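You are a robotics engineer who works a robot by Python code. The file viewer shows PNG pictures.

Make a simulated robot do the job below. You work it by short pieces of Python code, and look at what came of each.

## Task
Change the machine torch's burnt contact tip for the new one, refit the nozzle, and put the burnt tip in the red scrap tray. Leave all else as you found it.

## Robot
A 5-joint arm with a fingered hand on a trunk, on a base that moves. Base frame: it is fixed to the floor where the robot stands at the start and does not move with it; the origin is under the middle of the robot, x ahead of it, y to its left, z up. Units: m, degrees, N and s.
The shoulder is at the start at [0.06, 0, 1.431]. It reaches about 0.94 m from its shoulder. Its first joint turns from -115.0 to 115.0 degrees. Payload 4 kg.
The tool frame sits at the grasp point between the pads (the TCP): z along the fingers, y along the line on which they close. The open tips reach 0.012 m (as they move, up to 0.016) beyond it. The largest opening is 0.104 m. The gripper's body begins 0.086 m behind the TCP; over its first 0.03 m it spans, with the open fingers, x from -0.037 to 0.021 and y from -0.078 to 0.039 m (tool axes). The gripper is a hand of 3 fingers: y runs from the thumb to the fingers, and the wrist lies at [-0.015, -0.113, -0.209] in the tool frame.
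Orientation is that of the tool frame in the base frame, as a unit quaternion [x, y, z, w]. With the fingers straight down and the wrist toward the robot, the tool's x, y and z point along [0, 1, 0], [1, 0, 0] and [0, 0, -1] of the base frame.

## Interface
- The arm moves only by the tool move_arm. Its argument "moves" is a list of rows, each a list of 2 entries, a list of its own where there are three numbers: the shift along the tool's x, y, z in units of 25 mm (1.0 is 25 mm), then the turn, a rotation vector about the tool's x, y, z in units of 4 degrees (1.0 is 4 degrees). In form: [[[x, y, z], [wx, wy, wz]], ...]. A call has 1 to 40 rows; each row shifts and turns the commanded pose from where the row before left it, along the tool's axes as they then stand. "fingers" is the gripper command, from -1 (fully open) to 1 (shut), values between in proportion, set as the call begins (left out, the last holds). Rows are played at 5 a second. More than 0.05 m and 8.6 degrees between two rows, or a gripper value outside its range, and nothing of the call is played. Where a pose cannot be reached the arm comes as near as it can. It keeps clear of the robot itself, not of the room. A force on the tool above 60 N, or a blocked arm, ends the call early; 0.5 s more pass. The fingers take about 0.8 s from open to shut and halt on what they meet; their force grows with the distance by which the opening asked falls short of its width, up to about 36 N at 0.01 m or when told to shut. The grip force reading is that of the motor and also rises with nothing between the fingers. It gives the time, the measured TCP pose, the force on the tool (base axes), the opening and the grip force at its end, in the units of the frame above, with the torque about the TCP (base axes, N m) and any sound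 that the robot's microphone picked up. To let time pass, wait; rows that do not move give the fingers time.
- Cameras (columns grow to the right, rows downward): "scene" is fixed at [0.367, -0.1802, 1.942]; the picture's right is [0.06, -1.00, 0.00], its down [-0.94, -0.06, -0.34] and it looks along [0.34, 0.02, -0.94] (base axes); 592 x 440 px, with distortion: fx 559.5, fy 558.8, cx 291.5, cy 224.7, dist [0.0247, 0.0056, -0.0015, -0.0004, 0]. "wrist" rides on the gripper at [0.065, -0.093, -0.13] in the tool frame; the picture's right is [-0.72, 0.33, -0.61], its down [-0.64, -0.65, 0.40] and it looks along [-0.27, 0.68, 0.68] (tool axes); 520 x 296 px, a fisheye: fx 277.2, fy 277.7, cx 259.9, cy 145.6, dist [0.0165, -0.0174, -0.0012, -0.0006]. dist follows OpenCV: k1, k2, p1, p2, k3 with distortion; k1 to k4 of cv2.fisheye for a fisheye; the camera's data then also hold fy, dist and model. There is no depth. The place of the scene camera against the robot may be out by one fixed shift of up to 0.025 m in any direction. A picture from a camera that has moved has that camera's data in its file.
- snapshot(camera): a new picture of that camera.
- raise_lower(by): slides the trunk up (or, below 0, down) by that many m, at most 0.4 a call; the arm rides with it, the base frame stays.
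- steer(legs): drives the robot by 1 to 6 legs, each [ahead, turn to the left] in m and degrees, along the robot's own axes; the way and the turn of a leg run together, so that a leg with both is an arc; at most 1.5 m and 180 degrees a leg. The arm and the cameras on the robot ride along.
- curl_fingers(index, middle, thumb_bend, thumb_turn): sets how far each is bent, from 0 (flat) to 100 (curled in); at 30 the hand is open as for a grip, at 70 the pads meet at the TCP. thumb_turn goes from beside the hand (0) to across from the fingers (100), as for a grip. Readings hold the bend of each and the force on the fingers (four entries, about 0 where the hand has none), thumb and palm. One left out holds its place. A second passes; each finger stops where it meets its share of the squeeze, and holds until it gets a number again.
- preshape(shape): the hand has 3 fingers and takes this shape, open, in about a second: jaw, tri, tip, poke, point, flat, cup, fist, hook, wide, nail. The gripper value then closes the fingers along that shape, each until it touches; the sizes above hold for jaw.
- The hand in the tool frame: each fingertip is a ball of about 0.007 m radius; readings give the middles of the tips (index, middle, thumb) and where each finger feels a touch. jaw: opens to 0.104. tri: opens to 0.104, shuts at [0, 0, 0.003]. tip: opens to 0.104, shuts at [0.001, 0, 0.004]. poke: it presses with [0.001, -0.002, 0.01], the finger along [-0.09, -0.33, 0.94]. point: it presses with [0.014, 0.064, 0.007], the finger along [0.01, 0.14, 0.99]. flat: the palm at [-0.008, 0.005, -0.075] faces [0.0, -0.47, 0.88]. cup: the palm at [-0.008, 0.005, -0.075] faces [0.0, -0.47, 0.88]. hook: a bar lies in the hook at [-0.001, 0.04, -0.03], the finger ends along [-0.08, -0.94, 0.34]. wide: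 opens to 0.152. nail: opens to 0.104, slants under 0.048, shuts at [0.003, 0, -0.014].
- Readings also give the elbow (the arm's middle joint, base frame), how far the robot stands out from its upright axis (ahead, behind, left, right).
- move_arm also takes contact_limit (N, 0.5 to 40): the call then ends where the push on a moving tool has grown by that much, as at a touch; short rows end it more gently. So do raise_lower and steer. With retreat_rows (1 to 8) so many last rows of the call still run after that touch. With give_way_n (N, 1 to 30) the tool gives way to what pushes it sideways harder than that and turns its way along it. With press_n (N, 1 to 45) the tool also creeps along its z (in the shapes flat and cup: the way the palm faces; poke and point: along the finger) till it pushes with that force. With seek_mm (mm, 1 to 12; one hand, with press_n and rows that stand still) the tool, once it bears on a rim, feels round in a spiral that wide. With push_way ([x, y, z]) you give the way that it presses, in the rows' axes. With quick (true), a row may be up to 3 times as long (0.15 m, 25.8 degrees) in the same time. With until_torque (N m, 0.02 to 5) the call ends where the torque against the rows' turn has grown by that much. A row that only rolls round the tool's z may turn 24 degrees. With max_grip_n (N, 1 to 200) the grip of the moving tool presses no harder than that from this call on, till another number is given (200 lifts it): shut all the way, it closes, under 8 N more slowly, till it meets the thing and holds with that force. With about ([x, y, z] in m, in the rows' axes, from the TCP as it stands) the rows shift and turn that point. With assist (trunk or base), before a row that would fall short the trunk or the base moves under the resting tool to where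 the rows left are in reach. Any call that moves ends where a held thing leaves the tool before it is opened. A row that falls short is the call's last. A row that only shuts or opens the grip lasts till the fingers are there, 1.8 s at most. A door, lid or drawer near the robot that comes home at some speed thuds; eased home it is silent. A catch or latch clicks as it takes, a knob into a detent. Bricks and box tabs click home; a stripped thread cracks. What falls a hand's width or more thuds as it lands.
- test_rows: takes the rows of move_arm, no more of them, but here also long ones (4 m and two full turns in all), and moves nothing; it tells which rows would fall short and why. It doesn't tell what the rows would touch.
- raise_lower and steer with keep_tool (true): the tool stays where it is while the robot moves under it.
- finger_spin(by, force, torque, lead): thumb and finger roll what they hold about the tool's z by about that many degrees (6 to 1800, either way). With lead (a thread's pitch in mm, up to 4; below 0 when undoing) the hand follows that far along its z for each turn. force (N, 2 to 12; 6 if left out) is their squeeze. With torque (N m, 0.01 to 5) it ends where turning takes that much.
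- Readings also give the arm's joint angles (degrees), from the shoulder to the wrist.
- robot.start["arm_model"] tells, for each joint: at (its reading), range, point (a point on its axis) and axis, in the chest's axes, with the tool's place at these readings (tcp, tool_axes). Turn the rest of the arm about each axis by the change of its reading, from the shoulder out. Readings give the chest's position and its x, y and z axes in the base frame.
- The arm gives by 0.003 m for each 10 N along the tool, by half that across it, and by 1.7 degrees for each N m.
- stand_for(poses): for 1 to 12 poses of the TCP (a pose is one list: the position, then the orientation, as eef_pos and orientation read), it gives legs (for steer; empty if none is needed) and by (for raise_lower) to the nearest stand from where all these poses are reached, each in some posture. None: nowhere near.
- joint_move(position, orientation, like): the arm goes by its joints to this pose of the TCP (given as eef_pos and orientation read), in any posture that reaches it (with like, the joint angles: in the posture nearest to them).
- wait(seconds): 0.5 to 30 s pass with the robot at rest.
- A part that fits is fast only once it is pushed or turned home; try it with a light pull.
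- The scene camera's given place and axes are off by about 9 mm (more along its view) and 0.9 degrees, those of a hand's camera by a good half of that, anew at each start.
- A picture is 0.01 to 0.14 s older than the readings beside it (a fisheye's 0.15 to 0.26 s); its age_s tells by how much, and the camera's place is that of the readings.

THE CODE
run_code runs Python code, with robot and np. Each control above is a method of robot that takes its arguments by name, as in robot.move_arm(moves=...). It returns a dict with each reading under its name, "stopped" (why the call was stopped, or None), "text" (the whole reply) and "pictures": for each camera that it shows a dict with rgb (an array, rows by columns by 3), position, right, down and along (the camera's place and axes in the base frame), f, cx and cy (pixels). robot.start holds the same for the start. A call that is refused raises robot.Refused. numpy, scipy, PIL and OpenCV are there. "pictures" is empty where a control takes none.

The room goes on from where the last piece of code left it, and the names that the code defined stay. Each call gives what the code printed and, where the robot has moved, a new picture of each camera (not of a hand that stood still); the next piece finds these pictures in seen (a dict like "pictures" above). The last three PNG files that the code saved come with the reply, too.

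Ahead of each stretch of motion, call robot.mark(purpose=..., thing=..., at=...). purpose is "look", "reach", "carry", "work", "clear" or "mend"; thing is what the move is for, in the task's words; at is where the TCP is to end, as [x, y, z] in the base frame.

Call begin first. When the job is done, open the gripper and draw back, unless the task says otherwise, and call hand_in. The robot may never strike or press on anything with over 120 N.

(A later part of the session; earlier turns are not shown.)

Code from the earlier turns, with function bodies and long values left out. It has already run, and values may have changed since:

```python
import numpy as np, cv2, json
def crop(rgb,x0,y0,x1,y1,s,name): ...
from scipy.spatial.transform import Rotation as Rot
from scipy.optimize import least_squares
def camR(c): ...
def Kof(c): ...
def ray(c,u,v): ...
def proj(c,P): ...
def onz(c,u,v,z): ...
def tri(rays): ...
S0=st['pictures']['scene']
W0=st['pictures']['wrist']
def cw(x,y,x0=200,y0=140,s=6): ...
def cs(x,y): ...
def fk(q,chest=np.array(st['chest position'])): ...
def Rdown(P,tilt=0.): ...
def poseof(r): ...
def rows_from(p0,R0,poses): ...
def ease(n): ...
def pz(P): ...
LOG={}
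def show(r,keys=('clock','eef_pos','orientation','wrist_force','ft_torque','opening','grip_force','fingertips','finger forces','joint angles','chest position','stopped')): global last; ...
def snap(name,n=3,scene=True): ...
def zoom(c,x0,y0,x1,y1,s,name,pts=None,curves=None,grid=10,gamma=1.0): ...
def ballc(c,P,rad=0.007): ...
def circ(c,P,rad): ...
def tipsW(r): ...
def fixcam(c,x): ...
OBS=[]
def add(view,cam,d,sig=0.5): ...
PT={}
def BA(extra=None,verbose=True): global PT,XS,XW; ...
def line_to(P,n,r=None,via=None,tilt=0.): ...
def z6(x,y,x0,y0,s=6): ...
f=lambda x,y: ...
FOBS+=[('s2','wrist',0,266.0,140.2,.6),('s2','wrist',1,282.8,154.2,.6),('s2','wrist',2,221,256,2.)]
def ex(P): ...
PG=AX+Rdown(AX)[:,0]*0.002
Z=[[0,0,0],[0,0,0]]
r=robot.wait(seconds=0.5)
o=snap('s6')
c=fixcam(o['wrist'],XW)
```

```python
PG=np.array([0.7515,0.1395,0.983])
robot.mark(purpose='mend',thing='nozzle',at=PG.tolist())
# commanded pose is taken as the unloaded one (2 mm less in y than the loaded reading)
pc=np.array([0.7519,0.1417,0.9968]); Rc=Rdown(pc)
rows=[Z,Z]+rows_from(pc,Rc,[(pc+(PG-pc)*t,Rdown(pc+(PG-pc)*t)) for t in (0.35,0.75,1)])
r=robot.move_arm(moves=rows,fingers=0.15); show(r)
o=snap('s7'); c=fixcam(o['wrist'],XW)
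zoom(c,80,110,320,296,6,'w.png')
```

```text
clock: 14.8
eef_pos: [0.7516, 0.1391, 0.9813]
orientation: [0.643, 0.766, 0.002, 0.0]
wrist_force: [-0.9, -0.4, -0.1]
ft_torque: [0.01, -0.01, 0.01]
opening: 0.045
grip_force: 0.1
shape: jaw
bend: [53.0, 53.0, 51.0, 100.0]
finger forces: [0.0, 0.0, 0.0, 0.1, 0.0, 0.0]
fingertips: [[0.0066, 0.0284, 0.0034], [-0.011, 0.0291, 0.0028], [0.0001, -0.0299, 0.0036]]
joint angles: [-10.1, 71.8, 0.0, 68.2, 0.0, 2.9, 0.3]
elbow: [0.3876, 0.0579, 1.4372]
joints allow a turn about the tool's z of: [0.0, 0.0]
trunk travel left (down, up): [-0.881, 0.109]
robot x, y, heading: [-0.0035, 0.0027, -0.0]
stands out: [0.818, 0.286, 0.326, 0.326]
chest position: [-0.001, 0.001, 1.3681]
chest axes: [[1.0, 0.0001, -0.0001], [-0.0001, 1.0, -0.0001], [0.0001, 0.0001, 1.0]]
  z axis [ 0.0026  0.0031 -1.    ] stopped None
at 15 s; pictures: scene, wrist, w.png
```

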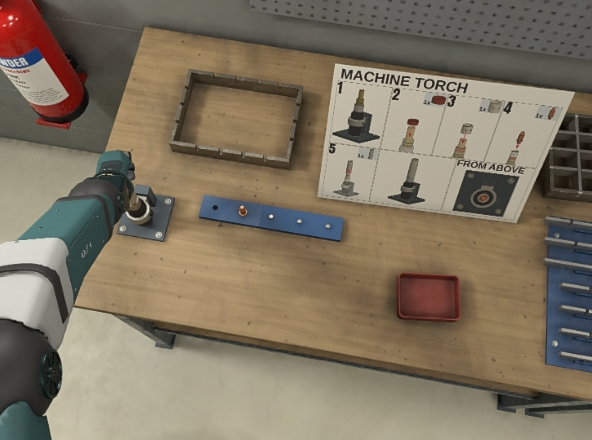

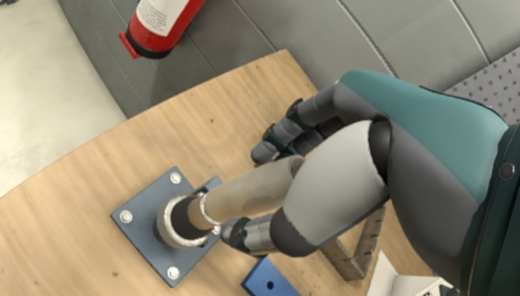

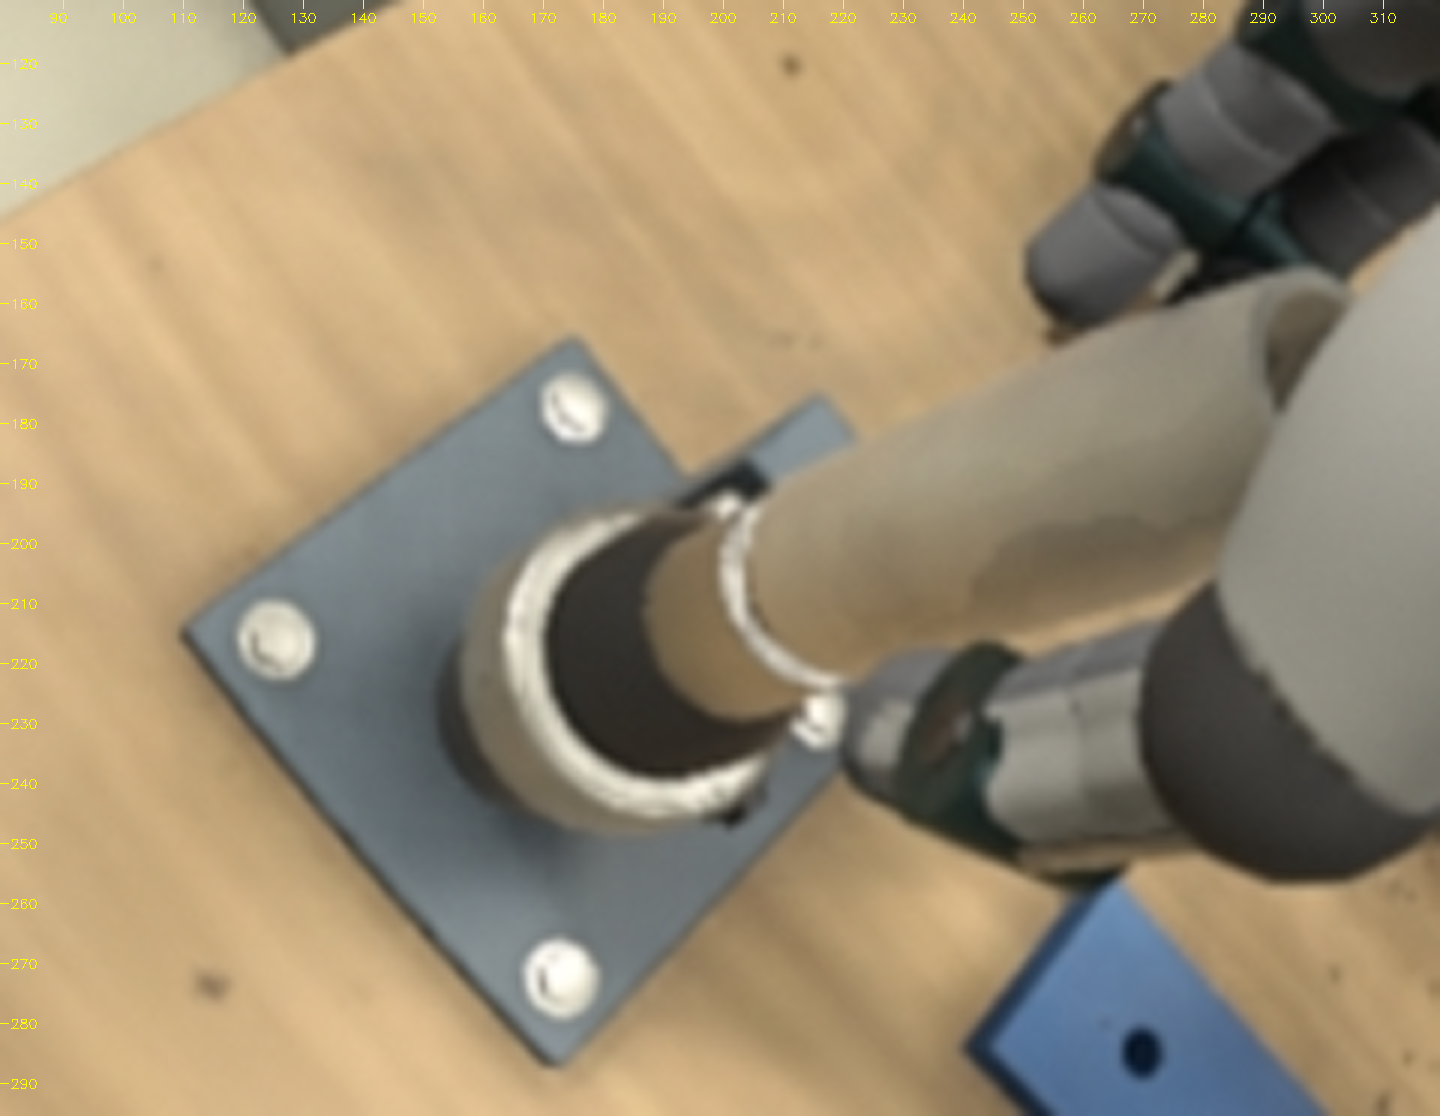

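```python
robot.mark(purpose='mend',thing='nozzle',at=PG.tolist())
r=robot.move_arm(moves=[Z]*5,fingers=1,max_grip_n=10); show(r)
o=snap('s8'); c=fixcam(o['wrist'],XW)
zoom(c,80,110,320,296,6,'w.png')
```

```text
clock: 17.2
eef_pos: [0.7521, 0.1393, 0.9817]
orientation: [0.643, 0.766, 0.002, 0.001]
wrist_force: [2.1, -0.2, -0.8]
mean force: [0.84, 0.35, 0.15]
ft_torque: [0.0, -0.05, 0.03]
opening: 0.0196
grip_force: 7.3
shape: jaw
bend: [63.0, 64.0, 61.0, 100.0]
finger forces: [3.9, 2.9, 0.1, 0.0, 5.7, 0.0]
fingertips: [[0.0063, 0.0163, 0.0035], [-0.0115, 0.0144, 0.0039], [0.0001, -0.0186, 0.0031]]
touch: [[0.0037, 0.0118, 0.0038], [-0.0079, 0.01, 0.0042], [0.0006, -0.0131, 0.0031]]
joint angles: [-10.1, 71.8, 0.0, 68.1, 0.0, 2.9, 0.2]
elbow: [0.3876, 0.0579, 1.4372]
joints allow a turn about the tool's z of: [0.0, 0.0]
trunk travel left (down, up): [-0.881, 0.109]
robot x, y, heading: [-0.0035, 0.0027, -0.0]
stands out: [0.807, 0.286, 0.326, 0.326]
chest position: [-0.0009, 0.0011, 1.3681]
chest axes: [[1.0, 0.0, -0.0002], [0.0, 1.0, -0.0001], [0.0002, 0.0001, 1.0]]
  z axis [ 0.0041  0.0018 -1.    ] stopped None
at 17 s; pictures: scene, wrist, w.png
```

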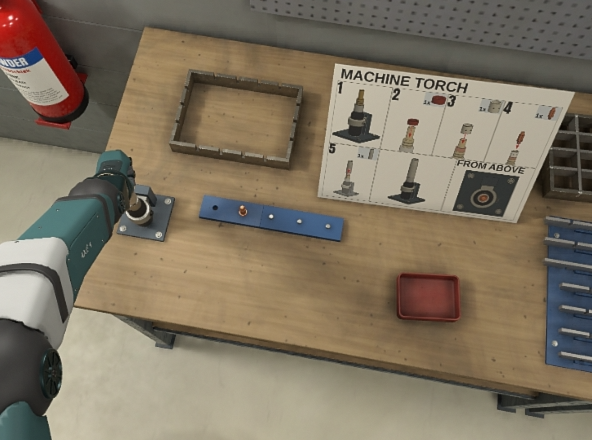

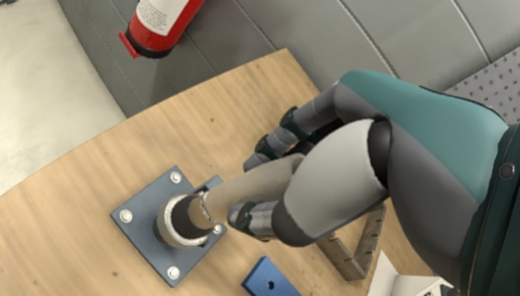

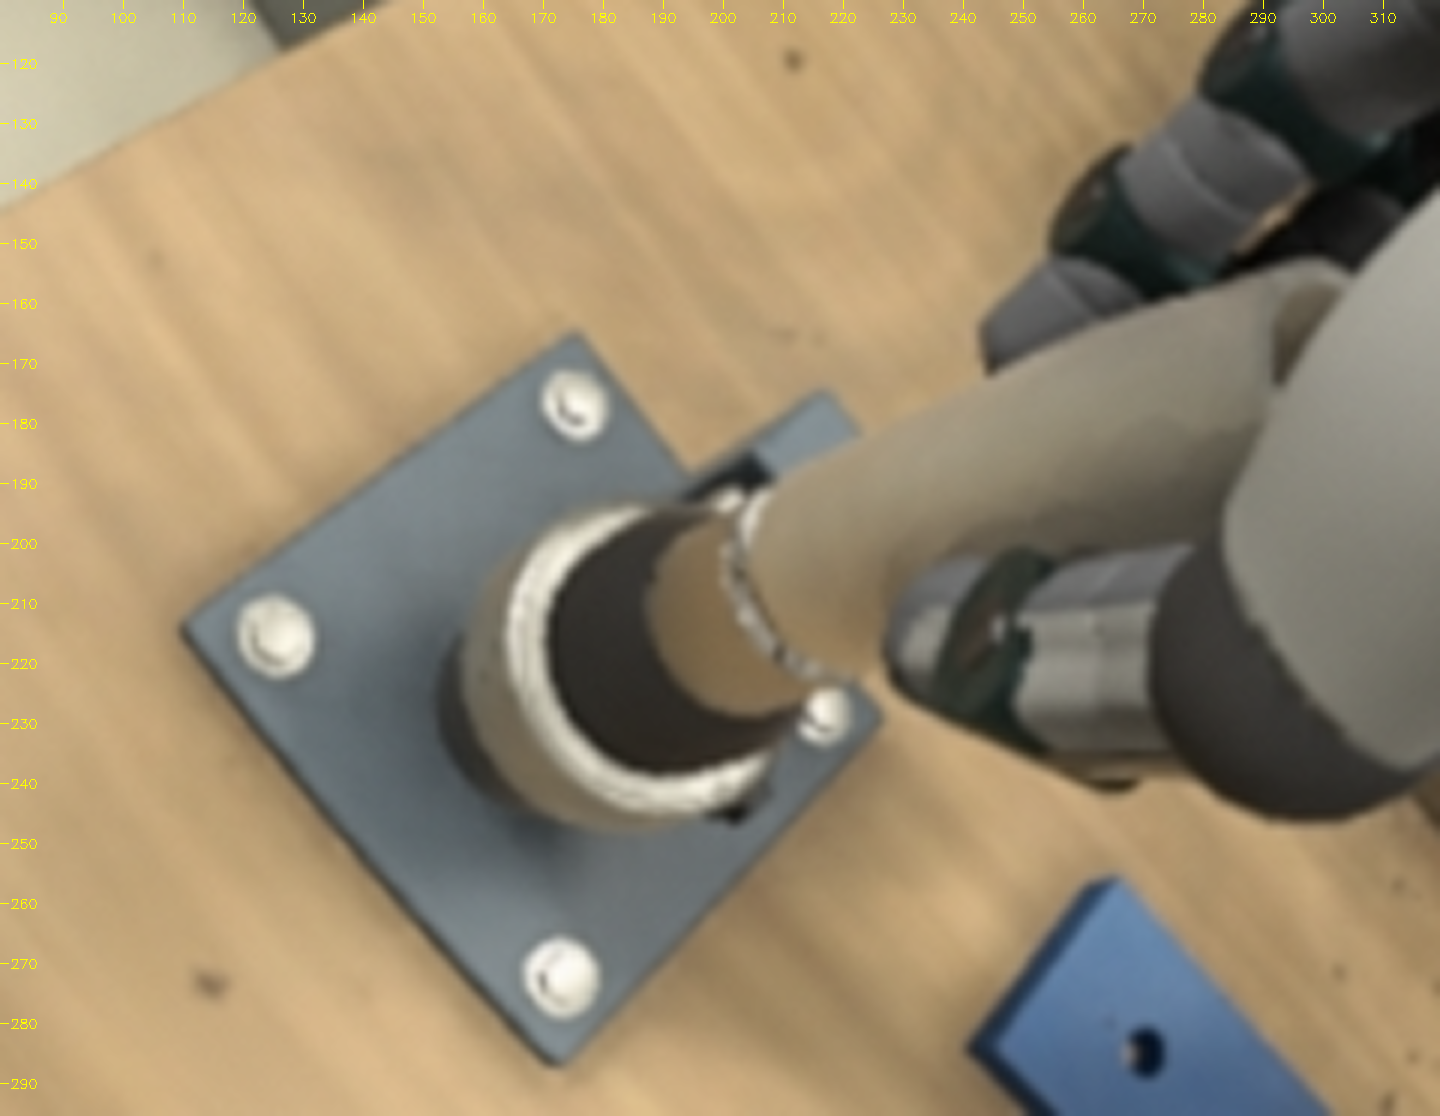

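```python
robot.mark(purpose='work',thing='nozzle',at=[0.7515,0.1395,1.075])
r=robot.move_arm(moves=line_to([0.7515,0.1395,1.027],9),contact_limit=8); show(r)
o=snap('s9'); c=fixcam(o['wrist'],XW)
zoom(c,80,110,320,296,6,'w.png')
```

```text
clock: 19.6
eef_pos: [0.7505, 0.1387, 1.0267]
orientation: [0.643, 0.766, -0.001, -0.003]
wrist_force: [-0.5, -0.3, -1.4]
ft_torque: [0.0, -0.02, 0.02]
opening: 0.0185
grip_force: 9.7
shape: jaw
bend: [63.0, 65.0, 60.0, 100.0]
finger forces: [5.6, 4.2, 0.0, 0.0, 8.4, 0.1]
fingertips: [[0.0063, 0.0163, 0.0035], [-0.0103, 0.013, 0.0034], [0.0006, -0.0193, 0.0028]]
touch: [[0.0033, 0.0117, 0.0033], [-0.0085, 0.0089, 0.0042], [-0.0001, -0.0142, 0.0032]]
joint angles: [-10.1, 65.8, 0.0, 71.6, 0.0, 5.9, 0.3]
elbow: [0.3834, 0.0565, 1.4721]
joints allow a turn about the tool's z of: [0.0, 0.0]
trunk travel left (down, up): [-0.881, 0.109]
robot x, y, heading: [-0.0035, 0.0027, -0.0]
stands out: [0.807, 0.286, 0.326, 0.326]
chest position: [-0.001, 0.0011, 1.3681]
chest axes: [[1.0, 0.0, -0.0001], [0.0, 1.0, -0.0001], [0.0001, 0.0001, 1.0]]
heard: pop
  z axis [-0.0059  0.0023 -1.    ] stopped None
at 20 s; pictures: scene, wrist, w.png
```

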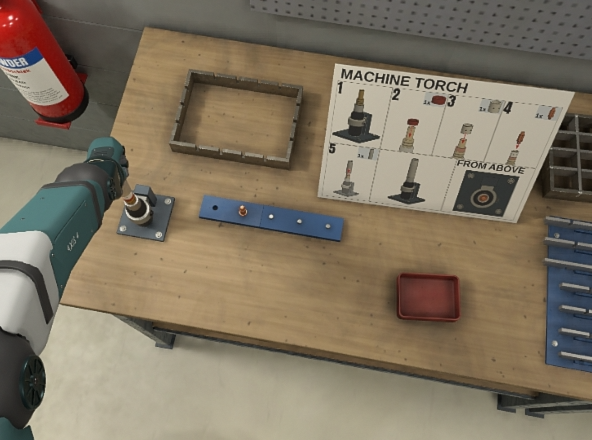

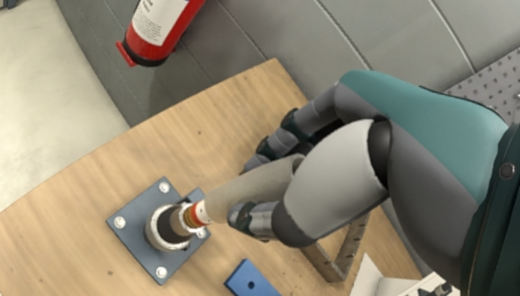

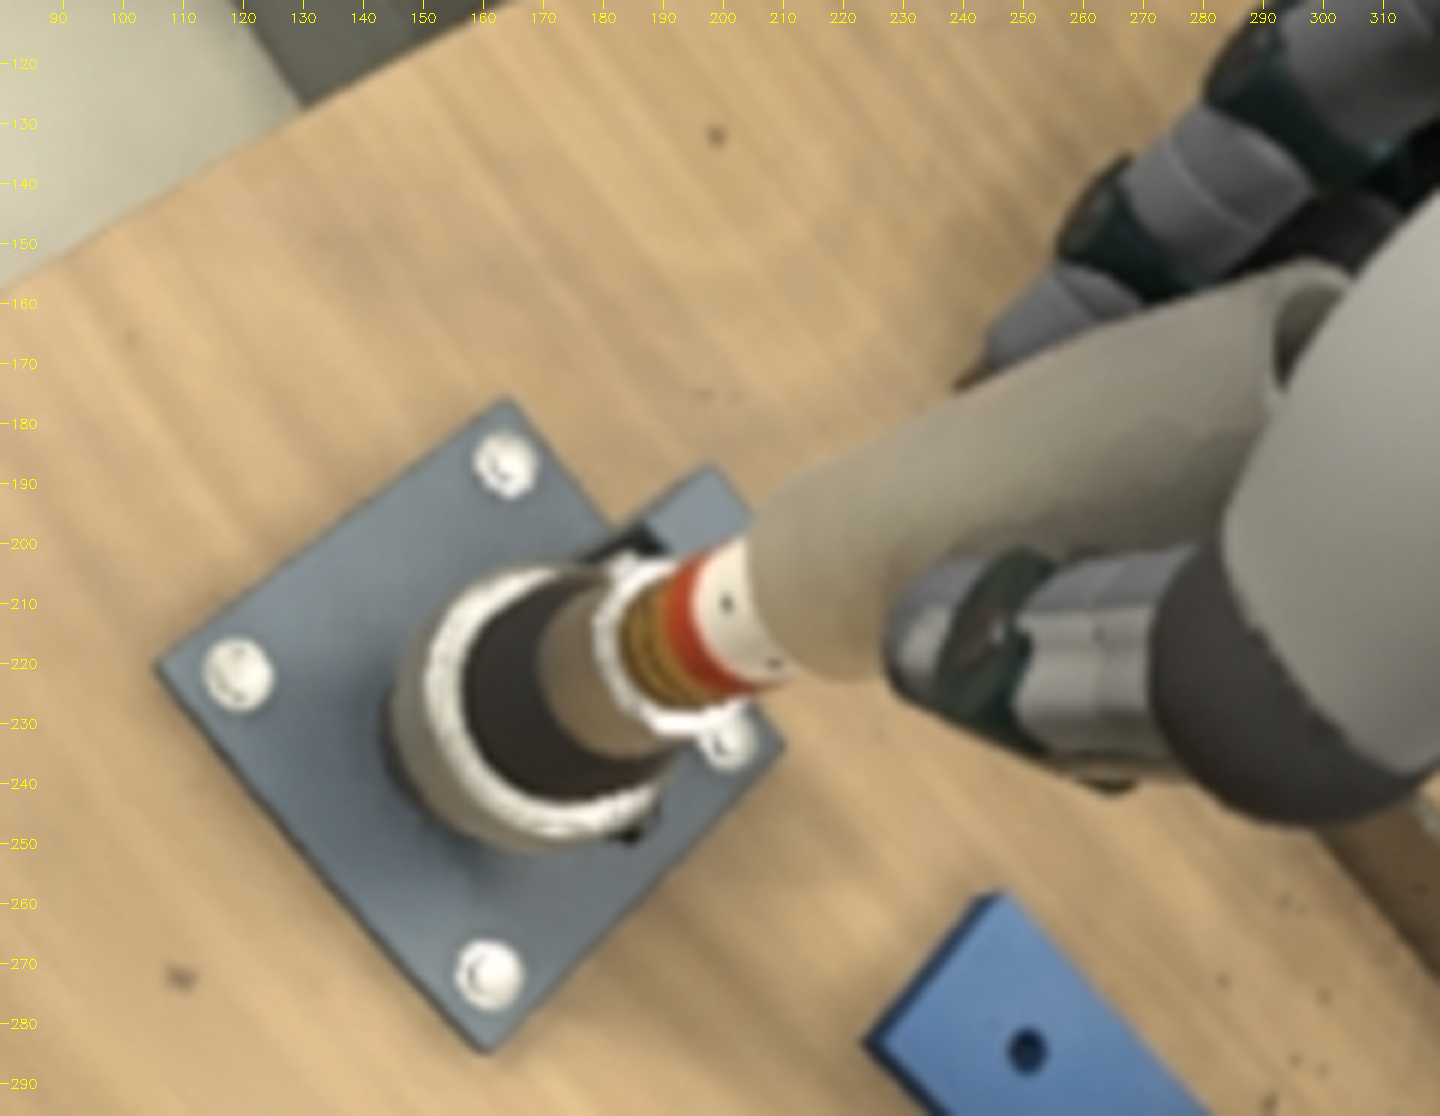

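```python
r=robot.move_arm(moves=line_to([0.7515,0.1395,1.075],5)); show(r)
o=snap('s10'); c=fixcam(o['wrist'],XW)
zoom(c,130,140,310,270,8,'w.png')
zoom(o['scene'],90,140,190,250,10,'s.png')
```

```text
clock: 21.0
eef_pos: [0.751, 0.1408, 1.0767]
orientation: [0.64, 0.768, -0.001, -0.001]
wrist_force: [0.2, -0.8, -2.2]
ft_torque: [0.0, 0.01, 0.0]
opening: 0.0185
grip_force: 10.1
shape: jaw
bend: [63.0, 65.0, 60.0, 100.0]
finger forces: [5.6, 4.2, 0.0, 0.0, 8.4, 0.0]
fingertips: [[0.0063, 0.0163, 0.0035], [-0.0103, 0.013, 0.0034], [0.0006, -0.0193, 0.0028]]
touch: [[0.0031, 0.0119, 0.0043], [-0.0084, 0.0087, 0.0036], [-0.0002, -0.0149, 0.0035]]
joint angles: [-10.2, 59.8, 0.0, 74.3, 0.0, 9.0, 0.0]
elbow: [0.3676, 0.0561, 1.5064]
joints allow a turn about the tool's z of: [0.0, 0.0]
trunk travel left (down, up): [-0.881, 0.109]
robot x, y, heading: [-0.0035, 0.0027, -0.0]
stands out: [0.807, 0.286, 0.326, 0.326]
chest position: [-0.0011, 0.0012, 1.3681]
chest axes: [[1.0, 0.0, -0.0001], [0.0, 1.0, -0.0002], [0.0001, 0.0002, 1.0]]
  z axis [-2.8e-03 -3.0e-04 -1.0e+00] stopped None
at 21 s; pictures: scene, wrist, w.png, s.png
```

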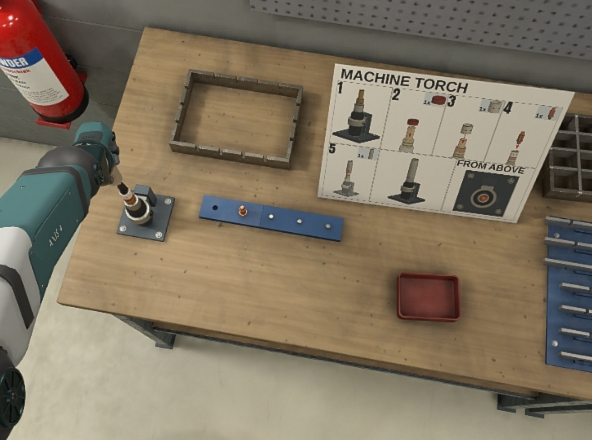

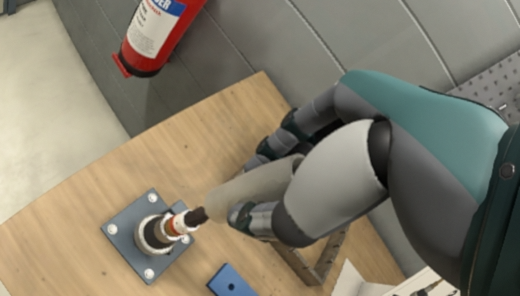

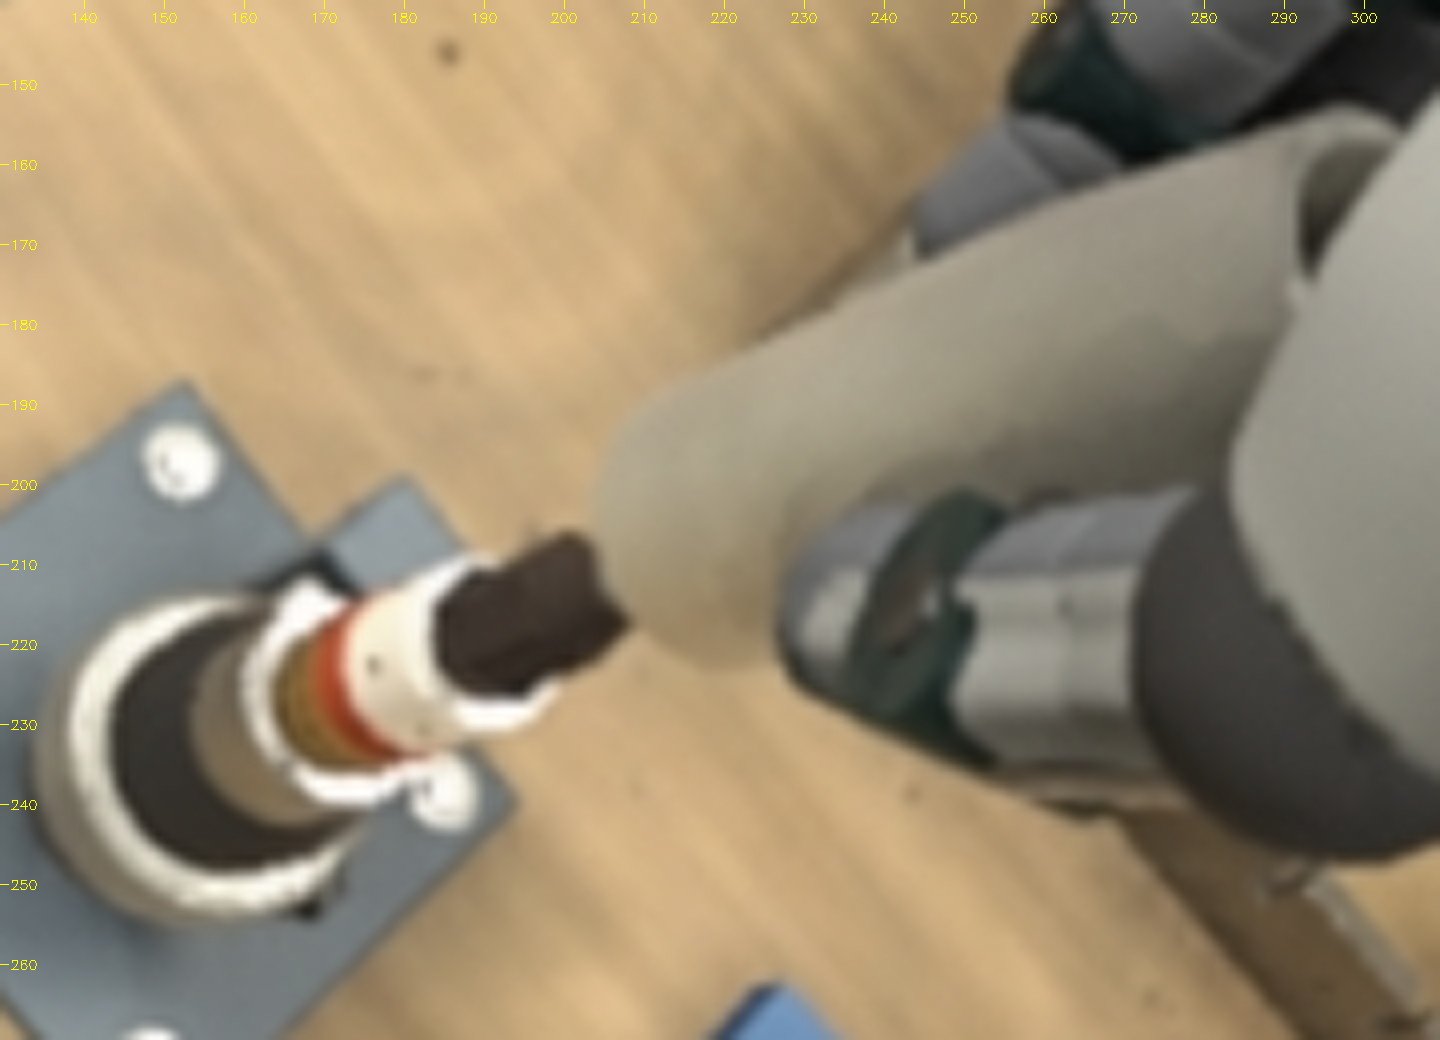

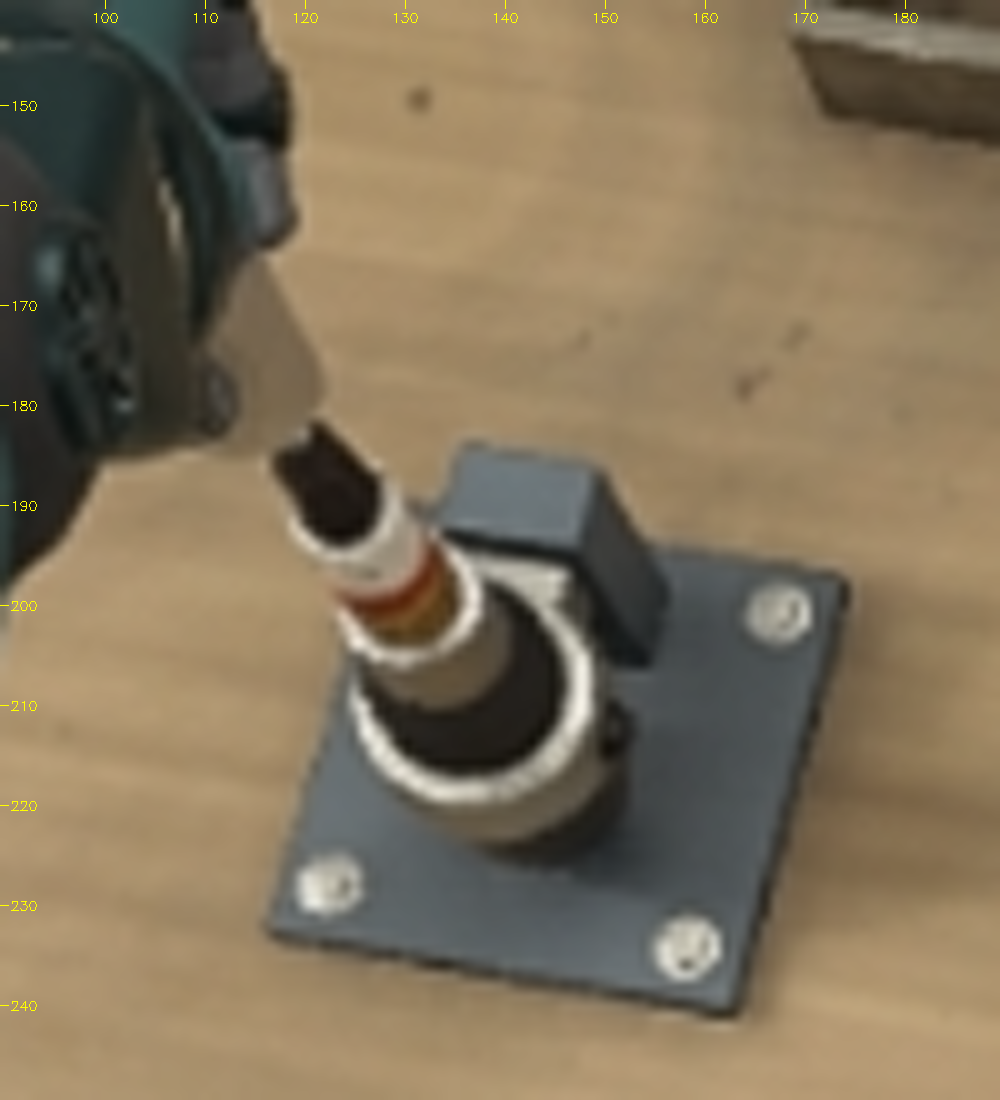

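```python
PEG=np.array([0.7735,-0.1242])
robot.mark(purpose='carry',thing='nozzle',at=[PEG[0],PEG[1],0.87])
rows=line_to([PEG[0],PEG[1],0.965],14,via=[0.775,-0.10,1.085])
t=robot.test_rows(moves=rows)['text']; print(t)
if 'every row is in reach' in t:
    r=robot.move_arm(moves=rows); show(r)
    o=snap('s11'); c=fixcam(o['wrist'],XW)
    zoom(c,80,110,320,296,6,'w.png',pts=[proj(c,p) for p in PT.values()])
    zoom(o['scene'],90,150,190,250,10,'s.png')
```

```text
every row is in reach
fingertips at the last pose, as now bent (base frame): [[0.792, -0.123, 0.961], [0.785, -0.139, 0.961], [0.755, -0.122, 0.961]]
clock: 24.4
eef_pos: [0.7742, -0.126, 0.9642]
orientation: [0.771, 0.636, -0.001, 0.001]
wrist_force: [0.7, 0.1, -1.2]
ft_torque: [-0.01, 0.02, -0.04]
opening: 0.0185
grip_force: 10.3
shape: jaw
bend: [63.0, 65.0, 60.0, 100.0]
finger forces: [5.5, 4.1, 0.0, 0.1, 8.4, 0.1]
fingertips: [[0.0063, 0.0163, 0.0035], [-0.0103, 0.013, 0.0034], [0.0006, -0.0193, 0.0028]]
touch: [[0.0026, 0.0113, 0.0045], [-0.0079, 0.0095, 0.0041], [0.0002, -0.015, 0.0025]]
joint angles: [11.2, 77.4, 0.0, 59.1, 0.0, 6.5, -0.3]
elbow: [0.392, -0.0691, 1.4063]
joints allow a turn about the tool's z of: [0.0, 0.0]
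trunk travel left (down, up): [-0.881, 0.109]
robot x, y, heading: [-0.0035, 0.0027, -0.0]
stands out: [0.825, 0.286, 0.326, 0.326]
chest position: [-0.001, 0.001, 1.3681]
chest axes: [[1.0, 0.0, -0.0001], [0.0, 1.0, -0.0001], [0.0001, 0.0001, 1.0]]
  z axis [-3.0e-04 -2.8e-03 -1.0e+00] stopped None
at 24 s; pictures: scene, wrist, w.png, s.png
```

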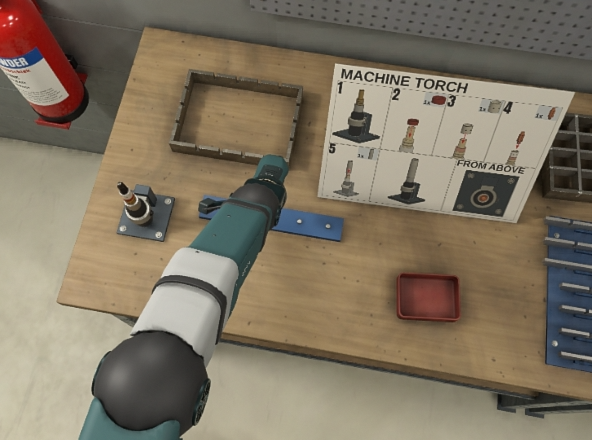

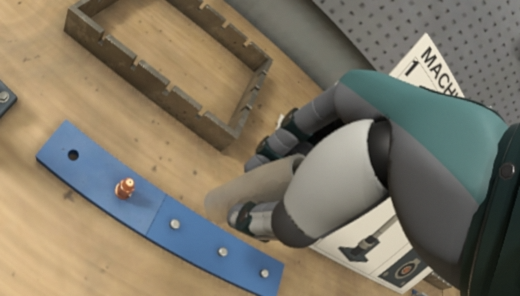

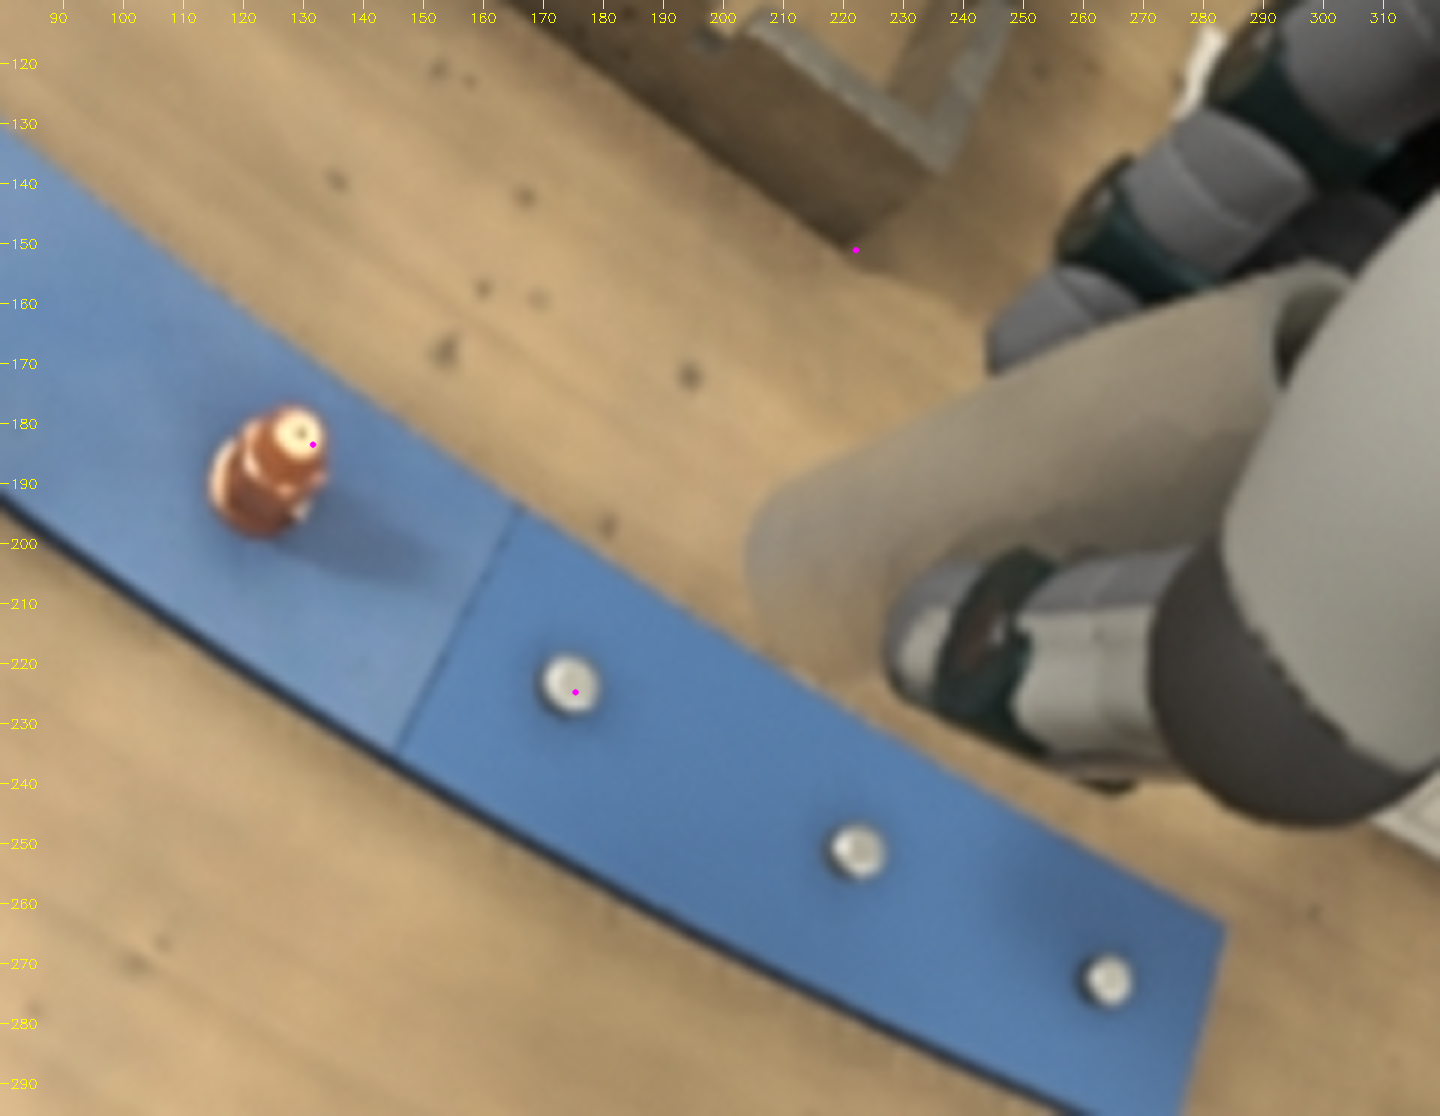

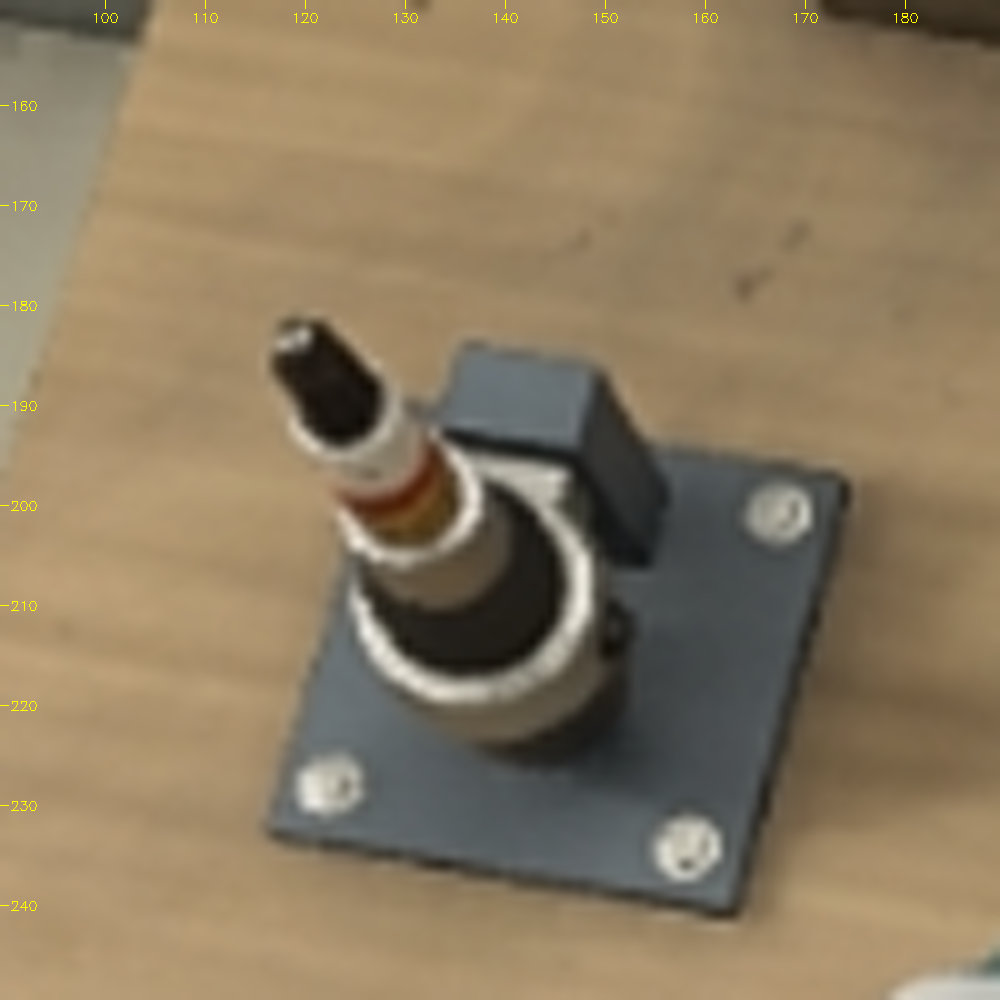

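```python
TC0=np.array([0.065,-0.0935,-0.1305]); RC0=Rot.from_rotvec(np.radians([-38.9,47.93,134.4])).as_matrix()
def blob(c,uv,rad,sign):
    g=np.asarray(c['rgb'],float); g=g.min(2) if sign>0 else g.mean(2)
    uv=np.array(uv,float); Y,X=np.mgrid[:g.shape[0],:g.shape[1]]
    for _ in range(4):
        d=np.hypot(X-uv[0],Y-uv[1]); m=d<=rad; bg=np.median(g[(d>rad)&(d<rad+2)])
        w=sign*(g-bg); pk=np.percentile(w[m],92)
        w=np.clip((w/pk-0.3)/0.3,0,1)*m
        uv=np.array([(w*X).sum(),(w*Y).sum()])/w.sum()
    return tuple(uv)
def viewpose(v):
    p,R=poseof(LOG[v]['r']); c=LOG[v]['wrist']; R2=camR(c)@RC0.T
    u,_,vt=np.linalg.svd(R2); R2=u@vt
    p2=np.array(c['position'])-R2@TC0
    return 0.5*(p+p2),Rot.from_matrix([R,R2]).mean().as_matrix()
VP={}
def wcam(v,xw=None,xv=None):
    xw=XT if xw is None else xw; xv=VP.get(v,np.zeros(6)) if xv is None else xv
    p,R=viewpose(v); p=p+xv[:3]; R=Rot.from_rotvec(xv[3:]).as_matrix()@R
    c=dict(LOG[v]['wrist']); Rc=R@RC0@Rot.from_rotvec(xw[3:]).as_matrix(); c['position']=p+R@(TC0+xw[:3])
    c['right'],c['down'],c['along']=Rc.T; c['p']=p; c['R']=R; return c
def tcam(xw=None):
    xw=XT if xw is None else xw
    c=dict(W0); Rc=RC0@Rot.from_rotvec(xw[3:]).as_matrix(); c['position']=TC0+xw[:3]; c['right'],c['down'],c['along']=Rc.T; return c
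XT=np.zeros(6); TOUCH=[]
def BA2(extra=None,show_pts=None):
    global XT,XS,PT,VP
    names=sorted({o[2] for o in OBS}); names=[n for n in names if sum(o[2]==n for o in OBS)>1]
    views=sorted({o[0] for o in OBS if o[1]=='wrist'}); nv=len(views)
    x0=[XT,XS]+[VP.get(v,np.zeros(6)) for v in views]
    for n in names: x0.append(PT[n] if n in PT else tri([ray(wcam(o[0]) if o[1]=='wrist' else fixcam(S0,XS),o[3],o[4]) for o in OBS if o[2]==n])[0])
    G={}
    for o in OBS:
        if o[2] in names: G.setdefault(o[0] if o[1]=='wrist' else 'scene',[]).append(o)
    def res(x,det=False):
        P={n:x[12+6*nv+3*i:15+6*nv+3*i] for i,n in enumerate(names)}; out=[];D=[]
        C={v:wcam(v,x[:6],x[12+6*i:18+6*i]) for i,v in enumerate(views)}; C['scene']=fixcam(S0,x[6:12])
        for v,os in G.items():
            e=np.atleast_2d(proj(C[v],[P[o[2]] for o in os]))-[o[3:5] for o in os]
            out+=list((e/np.array([o[5] for o in os])[:,None]).ravel())
            if det: D+=[(v,o[2],ee.round(1)) for o,ee in zip(os,e)]
        tc=tcam(x[:6])
        for v,c,i,u,w,s in FOBS:
            t=np.array(LOG[v]['r']['fingertips'][i])
            e=(proj(tc,t) if c=='wrist' else proj(C['scene'],C[v]['p']+C[v]['R']@t))-[u,w]; out+=list(e/s); D.append((v,c,i,e.round(1)))
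        for v,n,t,s in TOUCH:
            e=(C[v]['R'].T@(P[n]-C[v]['p']))[:2]-t; out+=list(e/s); D.append((v,n,'touch mm',(e*1000).round(1)))
        out+=list(x[:3]/0.004)+list(x[3:6]/np.radians(.5))+list(x[6:9]/0.015)+list(x[9:12]/np.radians(.8))
        out+=list((x[12:12+6*nv].reshape(-1,6)/([.0006]*3+[np.radians(.15)]*3)).ravel())
        if extra: out+=list(extra(P))
        return D if det else np.array(out)
    s=least_squares(res,np.concatenate(x0),x_scale=0.01,loss='soft_l1',f_scale=2.,max_nfev=25)
    sd=np.sqrt(np.diag(np.linalg.inv(s.jac.T@s.jac))); x=s.x
    XT,XS=x[:6],x[6:12]; VP={v:x[12+6*i:18+6*i] for i,v in enumerate(views)}; k=12+6*nv
    PT={n:x[k+3*i:k+3+3*i] for i,n in enumerate(names)}
    print('cost',round(s.cost,1),'XT',XT[:3].round(4),np.degrees(XT[3:]).round(2),(sd[:3]*1000).round(1),'XS',XS[:3].round(4),np.degrees(XS[3:]).round(2))
    for i,n in enumerate(names):
        if show_pts is None or n in show_pts: print(n,PT[n].round(4),(sd[k+3*i:k+3+3*i]*1000).round(1))
    print([d for d in res(x,True) if np.abs(d[-1]).max()>0.9])
f=lambda x,y:z6(x,y,80,110)
def addb(v,d,rad,sign,sig=0.3):
    add(v,'wrist',{k:blob(LOG[v]['wrist'],uv,rad,sign) for k,uv in d.items()},sig)
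addb('s4',dict(b1=f(283,652),b2=f(566,990),b4=f(582,421)),8,1); addb('s4',dict(sp1=f(800,76),sp2=f(218,996)),3.5,-1); add('s4','wrist',dict(hole=f(1141,1065)),.6)
addb('s8',dict(b1=f(276,636),b2=f(562,977),b4=f(575,405)),8,1); addb('s8',dict(sp1=f(793,60),sp2=f(211,985)),3.5,-1); add('s8','wrist',dict(hole=f(1142,1053)),.6)
addb('s9',dict(b1=f(238,676),b2=f(490,974),b4=f(506,465)),7.5,1); addb('s9',dict(sp1=f(716,136),sp2=f(181,977),hole=f(1027,1051)),4.5,-1)
add('s11','wrist',dict(tiptop=f(300,433),peg1=f(571,683),peg2=f(859,850),peg3=f(1108,979),k1=f(445,353),k2=f(690,376),k3=f(525,196),k4=f(337,181)),.35)
add('s11','wrist',dict(frameNR=f(846,254),rackFR=f(1226,927),rackFL=(66,120),rackNL=(36.5,156.5)),.9)
addb('s11',dict(hole=(73,155)),7,-1)
add('s0','scene',dict(peg2=cs(1226,368),peg3=cs(1397,397),k1=cs(961,214),k2=cs(1093,169),k3=cs(973,120),k4=cs(878,159),rackFR=cs(1493,350)),.5)
OBS=[o if not(o[2]=='tiptop' and o[0] in('s0','s1')) else o[:5]+(1.3,) for o in OBS]
TOUCH=[('s4','ntop',np.array([-0.0017,-0.0012]),.0008)]
def ex(P):
    return [(P[b][2]-P['b2'][2])/.0004 for b in('b1','b3','b4')]+[(P[k][2]-P['sp1'][2])/.0006 for k in('nl','fl','sp2','sp3','frameNL','frameNR','k1','k2','k3','k4')]+[(P[k][2]-P['peg1'][2])/.0004 for k in('peg2','peg3')]
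BA2(ex)
c=wcam('s11'); print(c['p'])
```

```text
cost 19.2 XT [-0.0026 -0.0022  0.0022] [-0.58  0.01 -0.03] [0.7 1.  0.9] XS [0.0052 0.0031 0.0121] [-0.02  0.37 -0.41]
b1 [0.729  0.1812 0.8278] [1.2 0.8 1.8]
b2 [0.7206 0.1058 0.8278] [1.1 0.8 1.8]
b3 [0.7958 0.098  0.8278] [1.4 0.9 1.8]
b4 [0.8039 0.1731 0.8278] [1.5 0.8 1.8]
fl [1.2411 0.2174 0.818 ] [4.2 2.3 1.8]
frameNL [0.9194 0.1053 0.8181] [1.9 1.2 1.7]
frameNR [ 0.893  -0.1526  0.818 ] [1.9 1.6 1.7]
hole [ 0.7874 -0.0039  0.8301] [1.2 0.9 1.5]
k1 [ 0.8255 -0.0844  0.818 ] [1.3 1.  1.8]
k2 [ 0.8468 -0.1299  0.818 ] [1.4 1.2 1.7]
k3 [ 0.8631 -0.0854  0.818 ] [1.5 1.1 1.8]
k4 [ 0.8447 -0.0522  0.818 ] [1.4 1.  1.8]
nl [0.5689 0.289  0.8178] [1.7 1.3 1.7]
ntop [0.7514 0.1402 1.0158] [0.7 0.5 1.1]
peg1 [ 0.7745 -0.1232  0.8351] [1.2 1.  1.9]
peg2 [ 0.7681 -0.183   0.8352] [1.2 1.3 1.9]
peg3 [ 0.7617 -0.2424  0.8351] [1.2 1.6 1.9]
rackFL [0.8159 0.0227 0.827 ] [1.7 1.1 2.3]
rackFR [ 0.7831 -0.2755  0.8288] [1.7 1.9 2.9]
rackNL [0.7665 0.0279 0.826 ] [1.4 1.  2. ]
sp1 [0.9152 0.196  0.818 ] [1.9 1.  1.6]
sp2 [0.6784 0.1489 0.8182] [1.1 0.8 1.7]
sp3 [0.6713 0.0943 0.8181] [1.2 0.9 1.7]
tiptop [ 0.7815 -0.0637  0.8605] [1.5 0.9 3.1]
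[('scene', 'frameNR', array([-0.1,  1.4])), ('s0', 'nl', array([ 1. , -0.2])), ('s1', 'rackNL', array([ 1.2, -0.5])), ('s1', 'wrist', 0, array([-0.3,  1. ])), ('s1', 'wrist', 2, array([1.4, 0. ])), ('s2', 'wrist', 2, array([ 2.9, -0.1]))]
[ 0.77293292 -0.12551184  0.9644966 ]
at 24 s; pictures: none, as the robot has not moved
```

```python
r=robot.raise_lower(by=-0.07); last=r; print(r['eef_pos'],r['wrist_force'],r['stopped'])
o=snap('s12'); c=wcam('s12')
zoom(c,80,110,320,296,6,'w.png',pts=[proj(c,p) for p in PT.values()])
p0,R0=poseof(last)
T=np.array([0.7745,-0.1228,0.877])
rows=line_to(T,4)+[[[0,0,0.002/.025],[0,0,0]]]*7
r=robot.move_arm(moves=rows,contact_limit=2.5); show(r)
o=snap('s13'); c=wcam('s13')
zoom(c,80,110,320,296,6,'w2.png',pts=[proj(c,p) for p in PT.values()])
```

```text
[0.7733, -0.1248, 0.8952] [-0.7, 0.9, -1.6] None
clock: 28.2
eef_pos: [0.7754, -0.1222, 0.872]
orientation: [0.771, 0.637, 0.0, 0.001]
wrist_force: [1.2, 0.1, -0.2]
ft_torque: [0.02, 0.0, 0.04]
opening: 0.0196
grip_force: 10.3
shape: jaw
bend: [63.0, 65.0, 61.0, 100.0]
finger forces: [4.9, 4.6, 0.1, 0.0, 8.5, 0.0]
fingertips: [[0.0063, 0.0163, 0.0035], [-0.0119, 0.0139, 0.0042], [0.0005, -0.0191, 0.0039]]
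touch: [[0.0036, 0.0104, 0.0039], [-0.0091, 0.0087, 0.0035], [0.0003, -0.0137, 0.0031]]
joint angles: [11.0, 81.1, 0.0, 55.5, 0.0, 6.3, -0.2]
elbow: [0.398, -0.0671, 1.3138]
joints allow a turn about the tool's z of: [0.0, 0.0]
trunk travel left (down, up): [-0.811, 0.179]
robot x, y, heading: [-0.0035, 0.0027, -0.0]
stands out: [0.827, 0.286, 0.326, 0.326]
chest position: [-0.0002, -0.0008, 1.2977]
chest axes: [[1.0, 0.0, 0.0], [0.0, 1.0, -0.0001], [0.0, 0.0001, 1.0]]
stopped in row 9: the force on the tool changed by as much as was asked; the commanded pose now lies on the row's line, as far along as the tool got
  z axis [ 0.0013 -0.0015 -1.    ] stopped stopped in row 9: the force on the tool changed by as much as was asked; the commanded pose now lies on the row's line, as far along as the tool got
at 28 s; pictures: scene, wrist, w.png, w2.png
```

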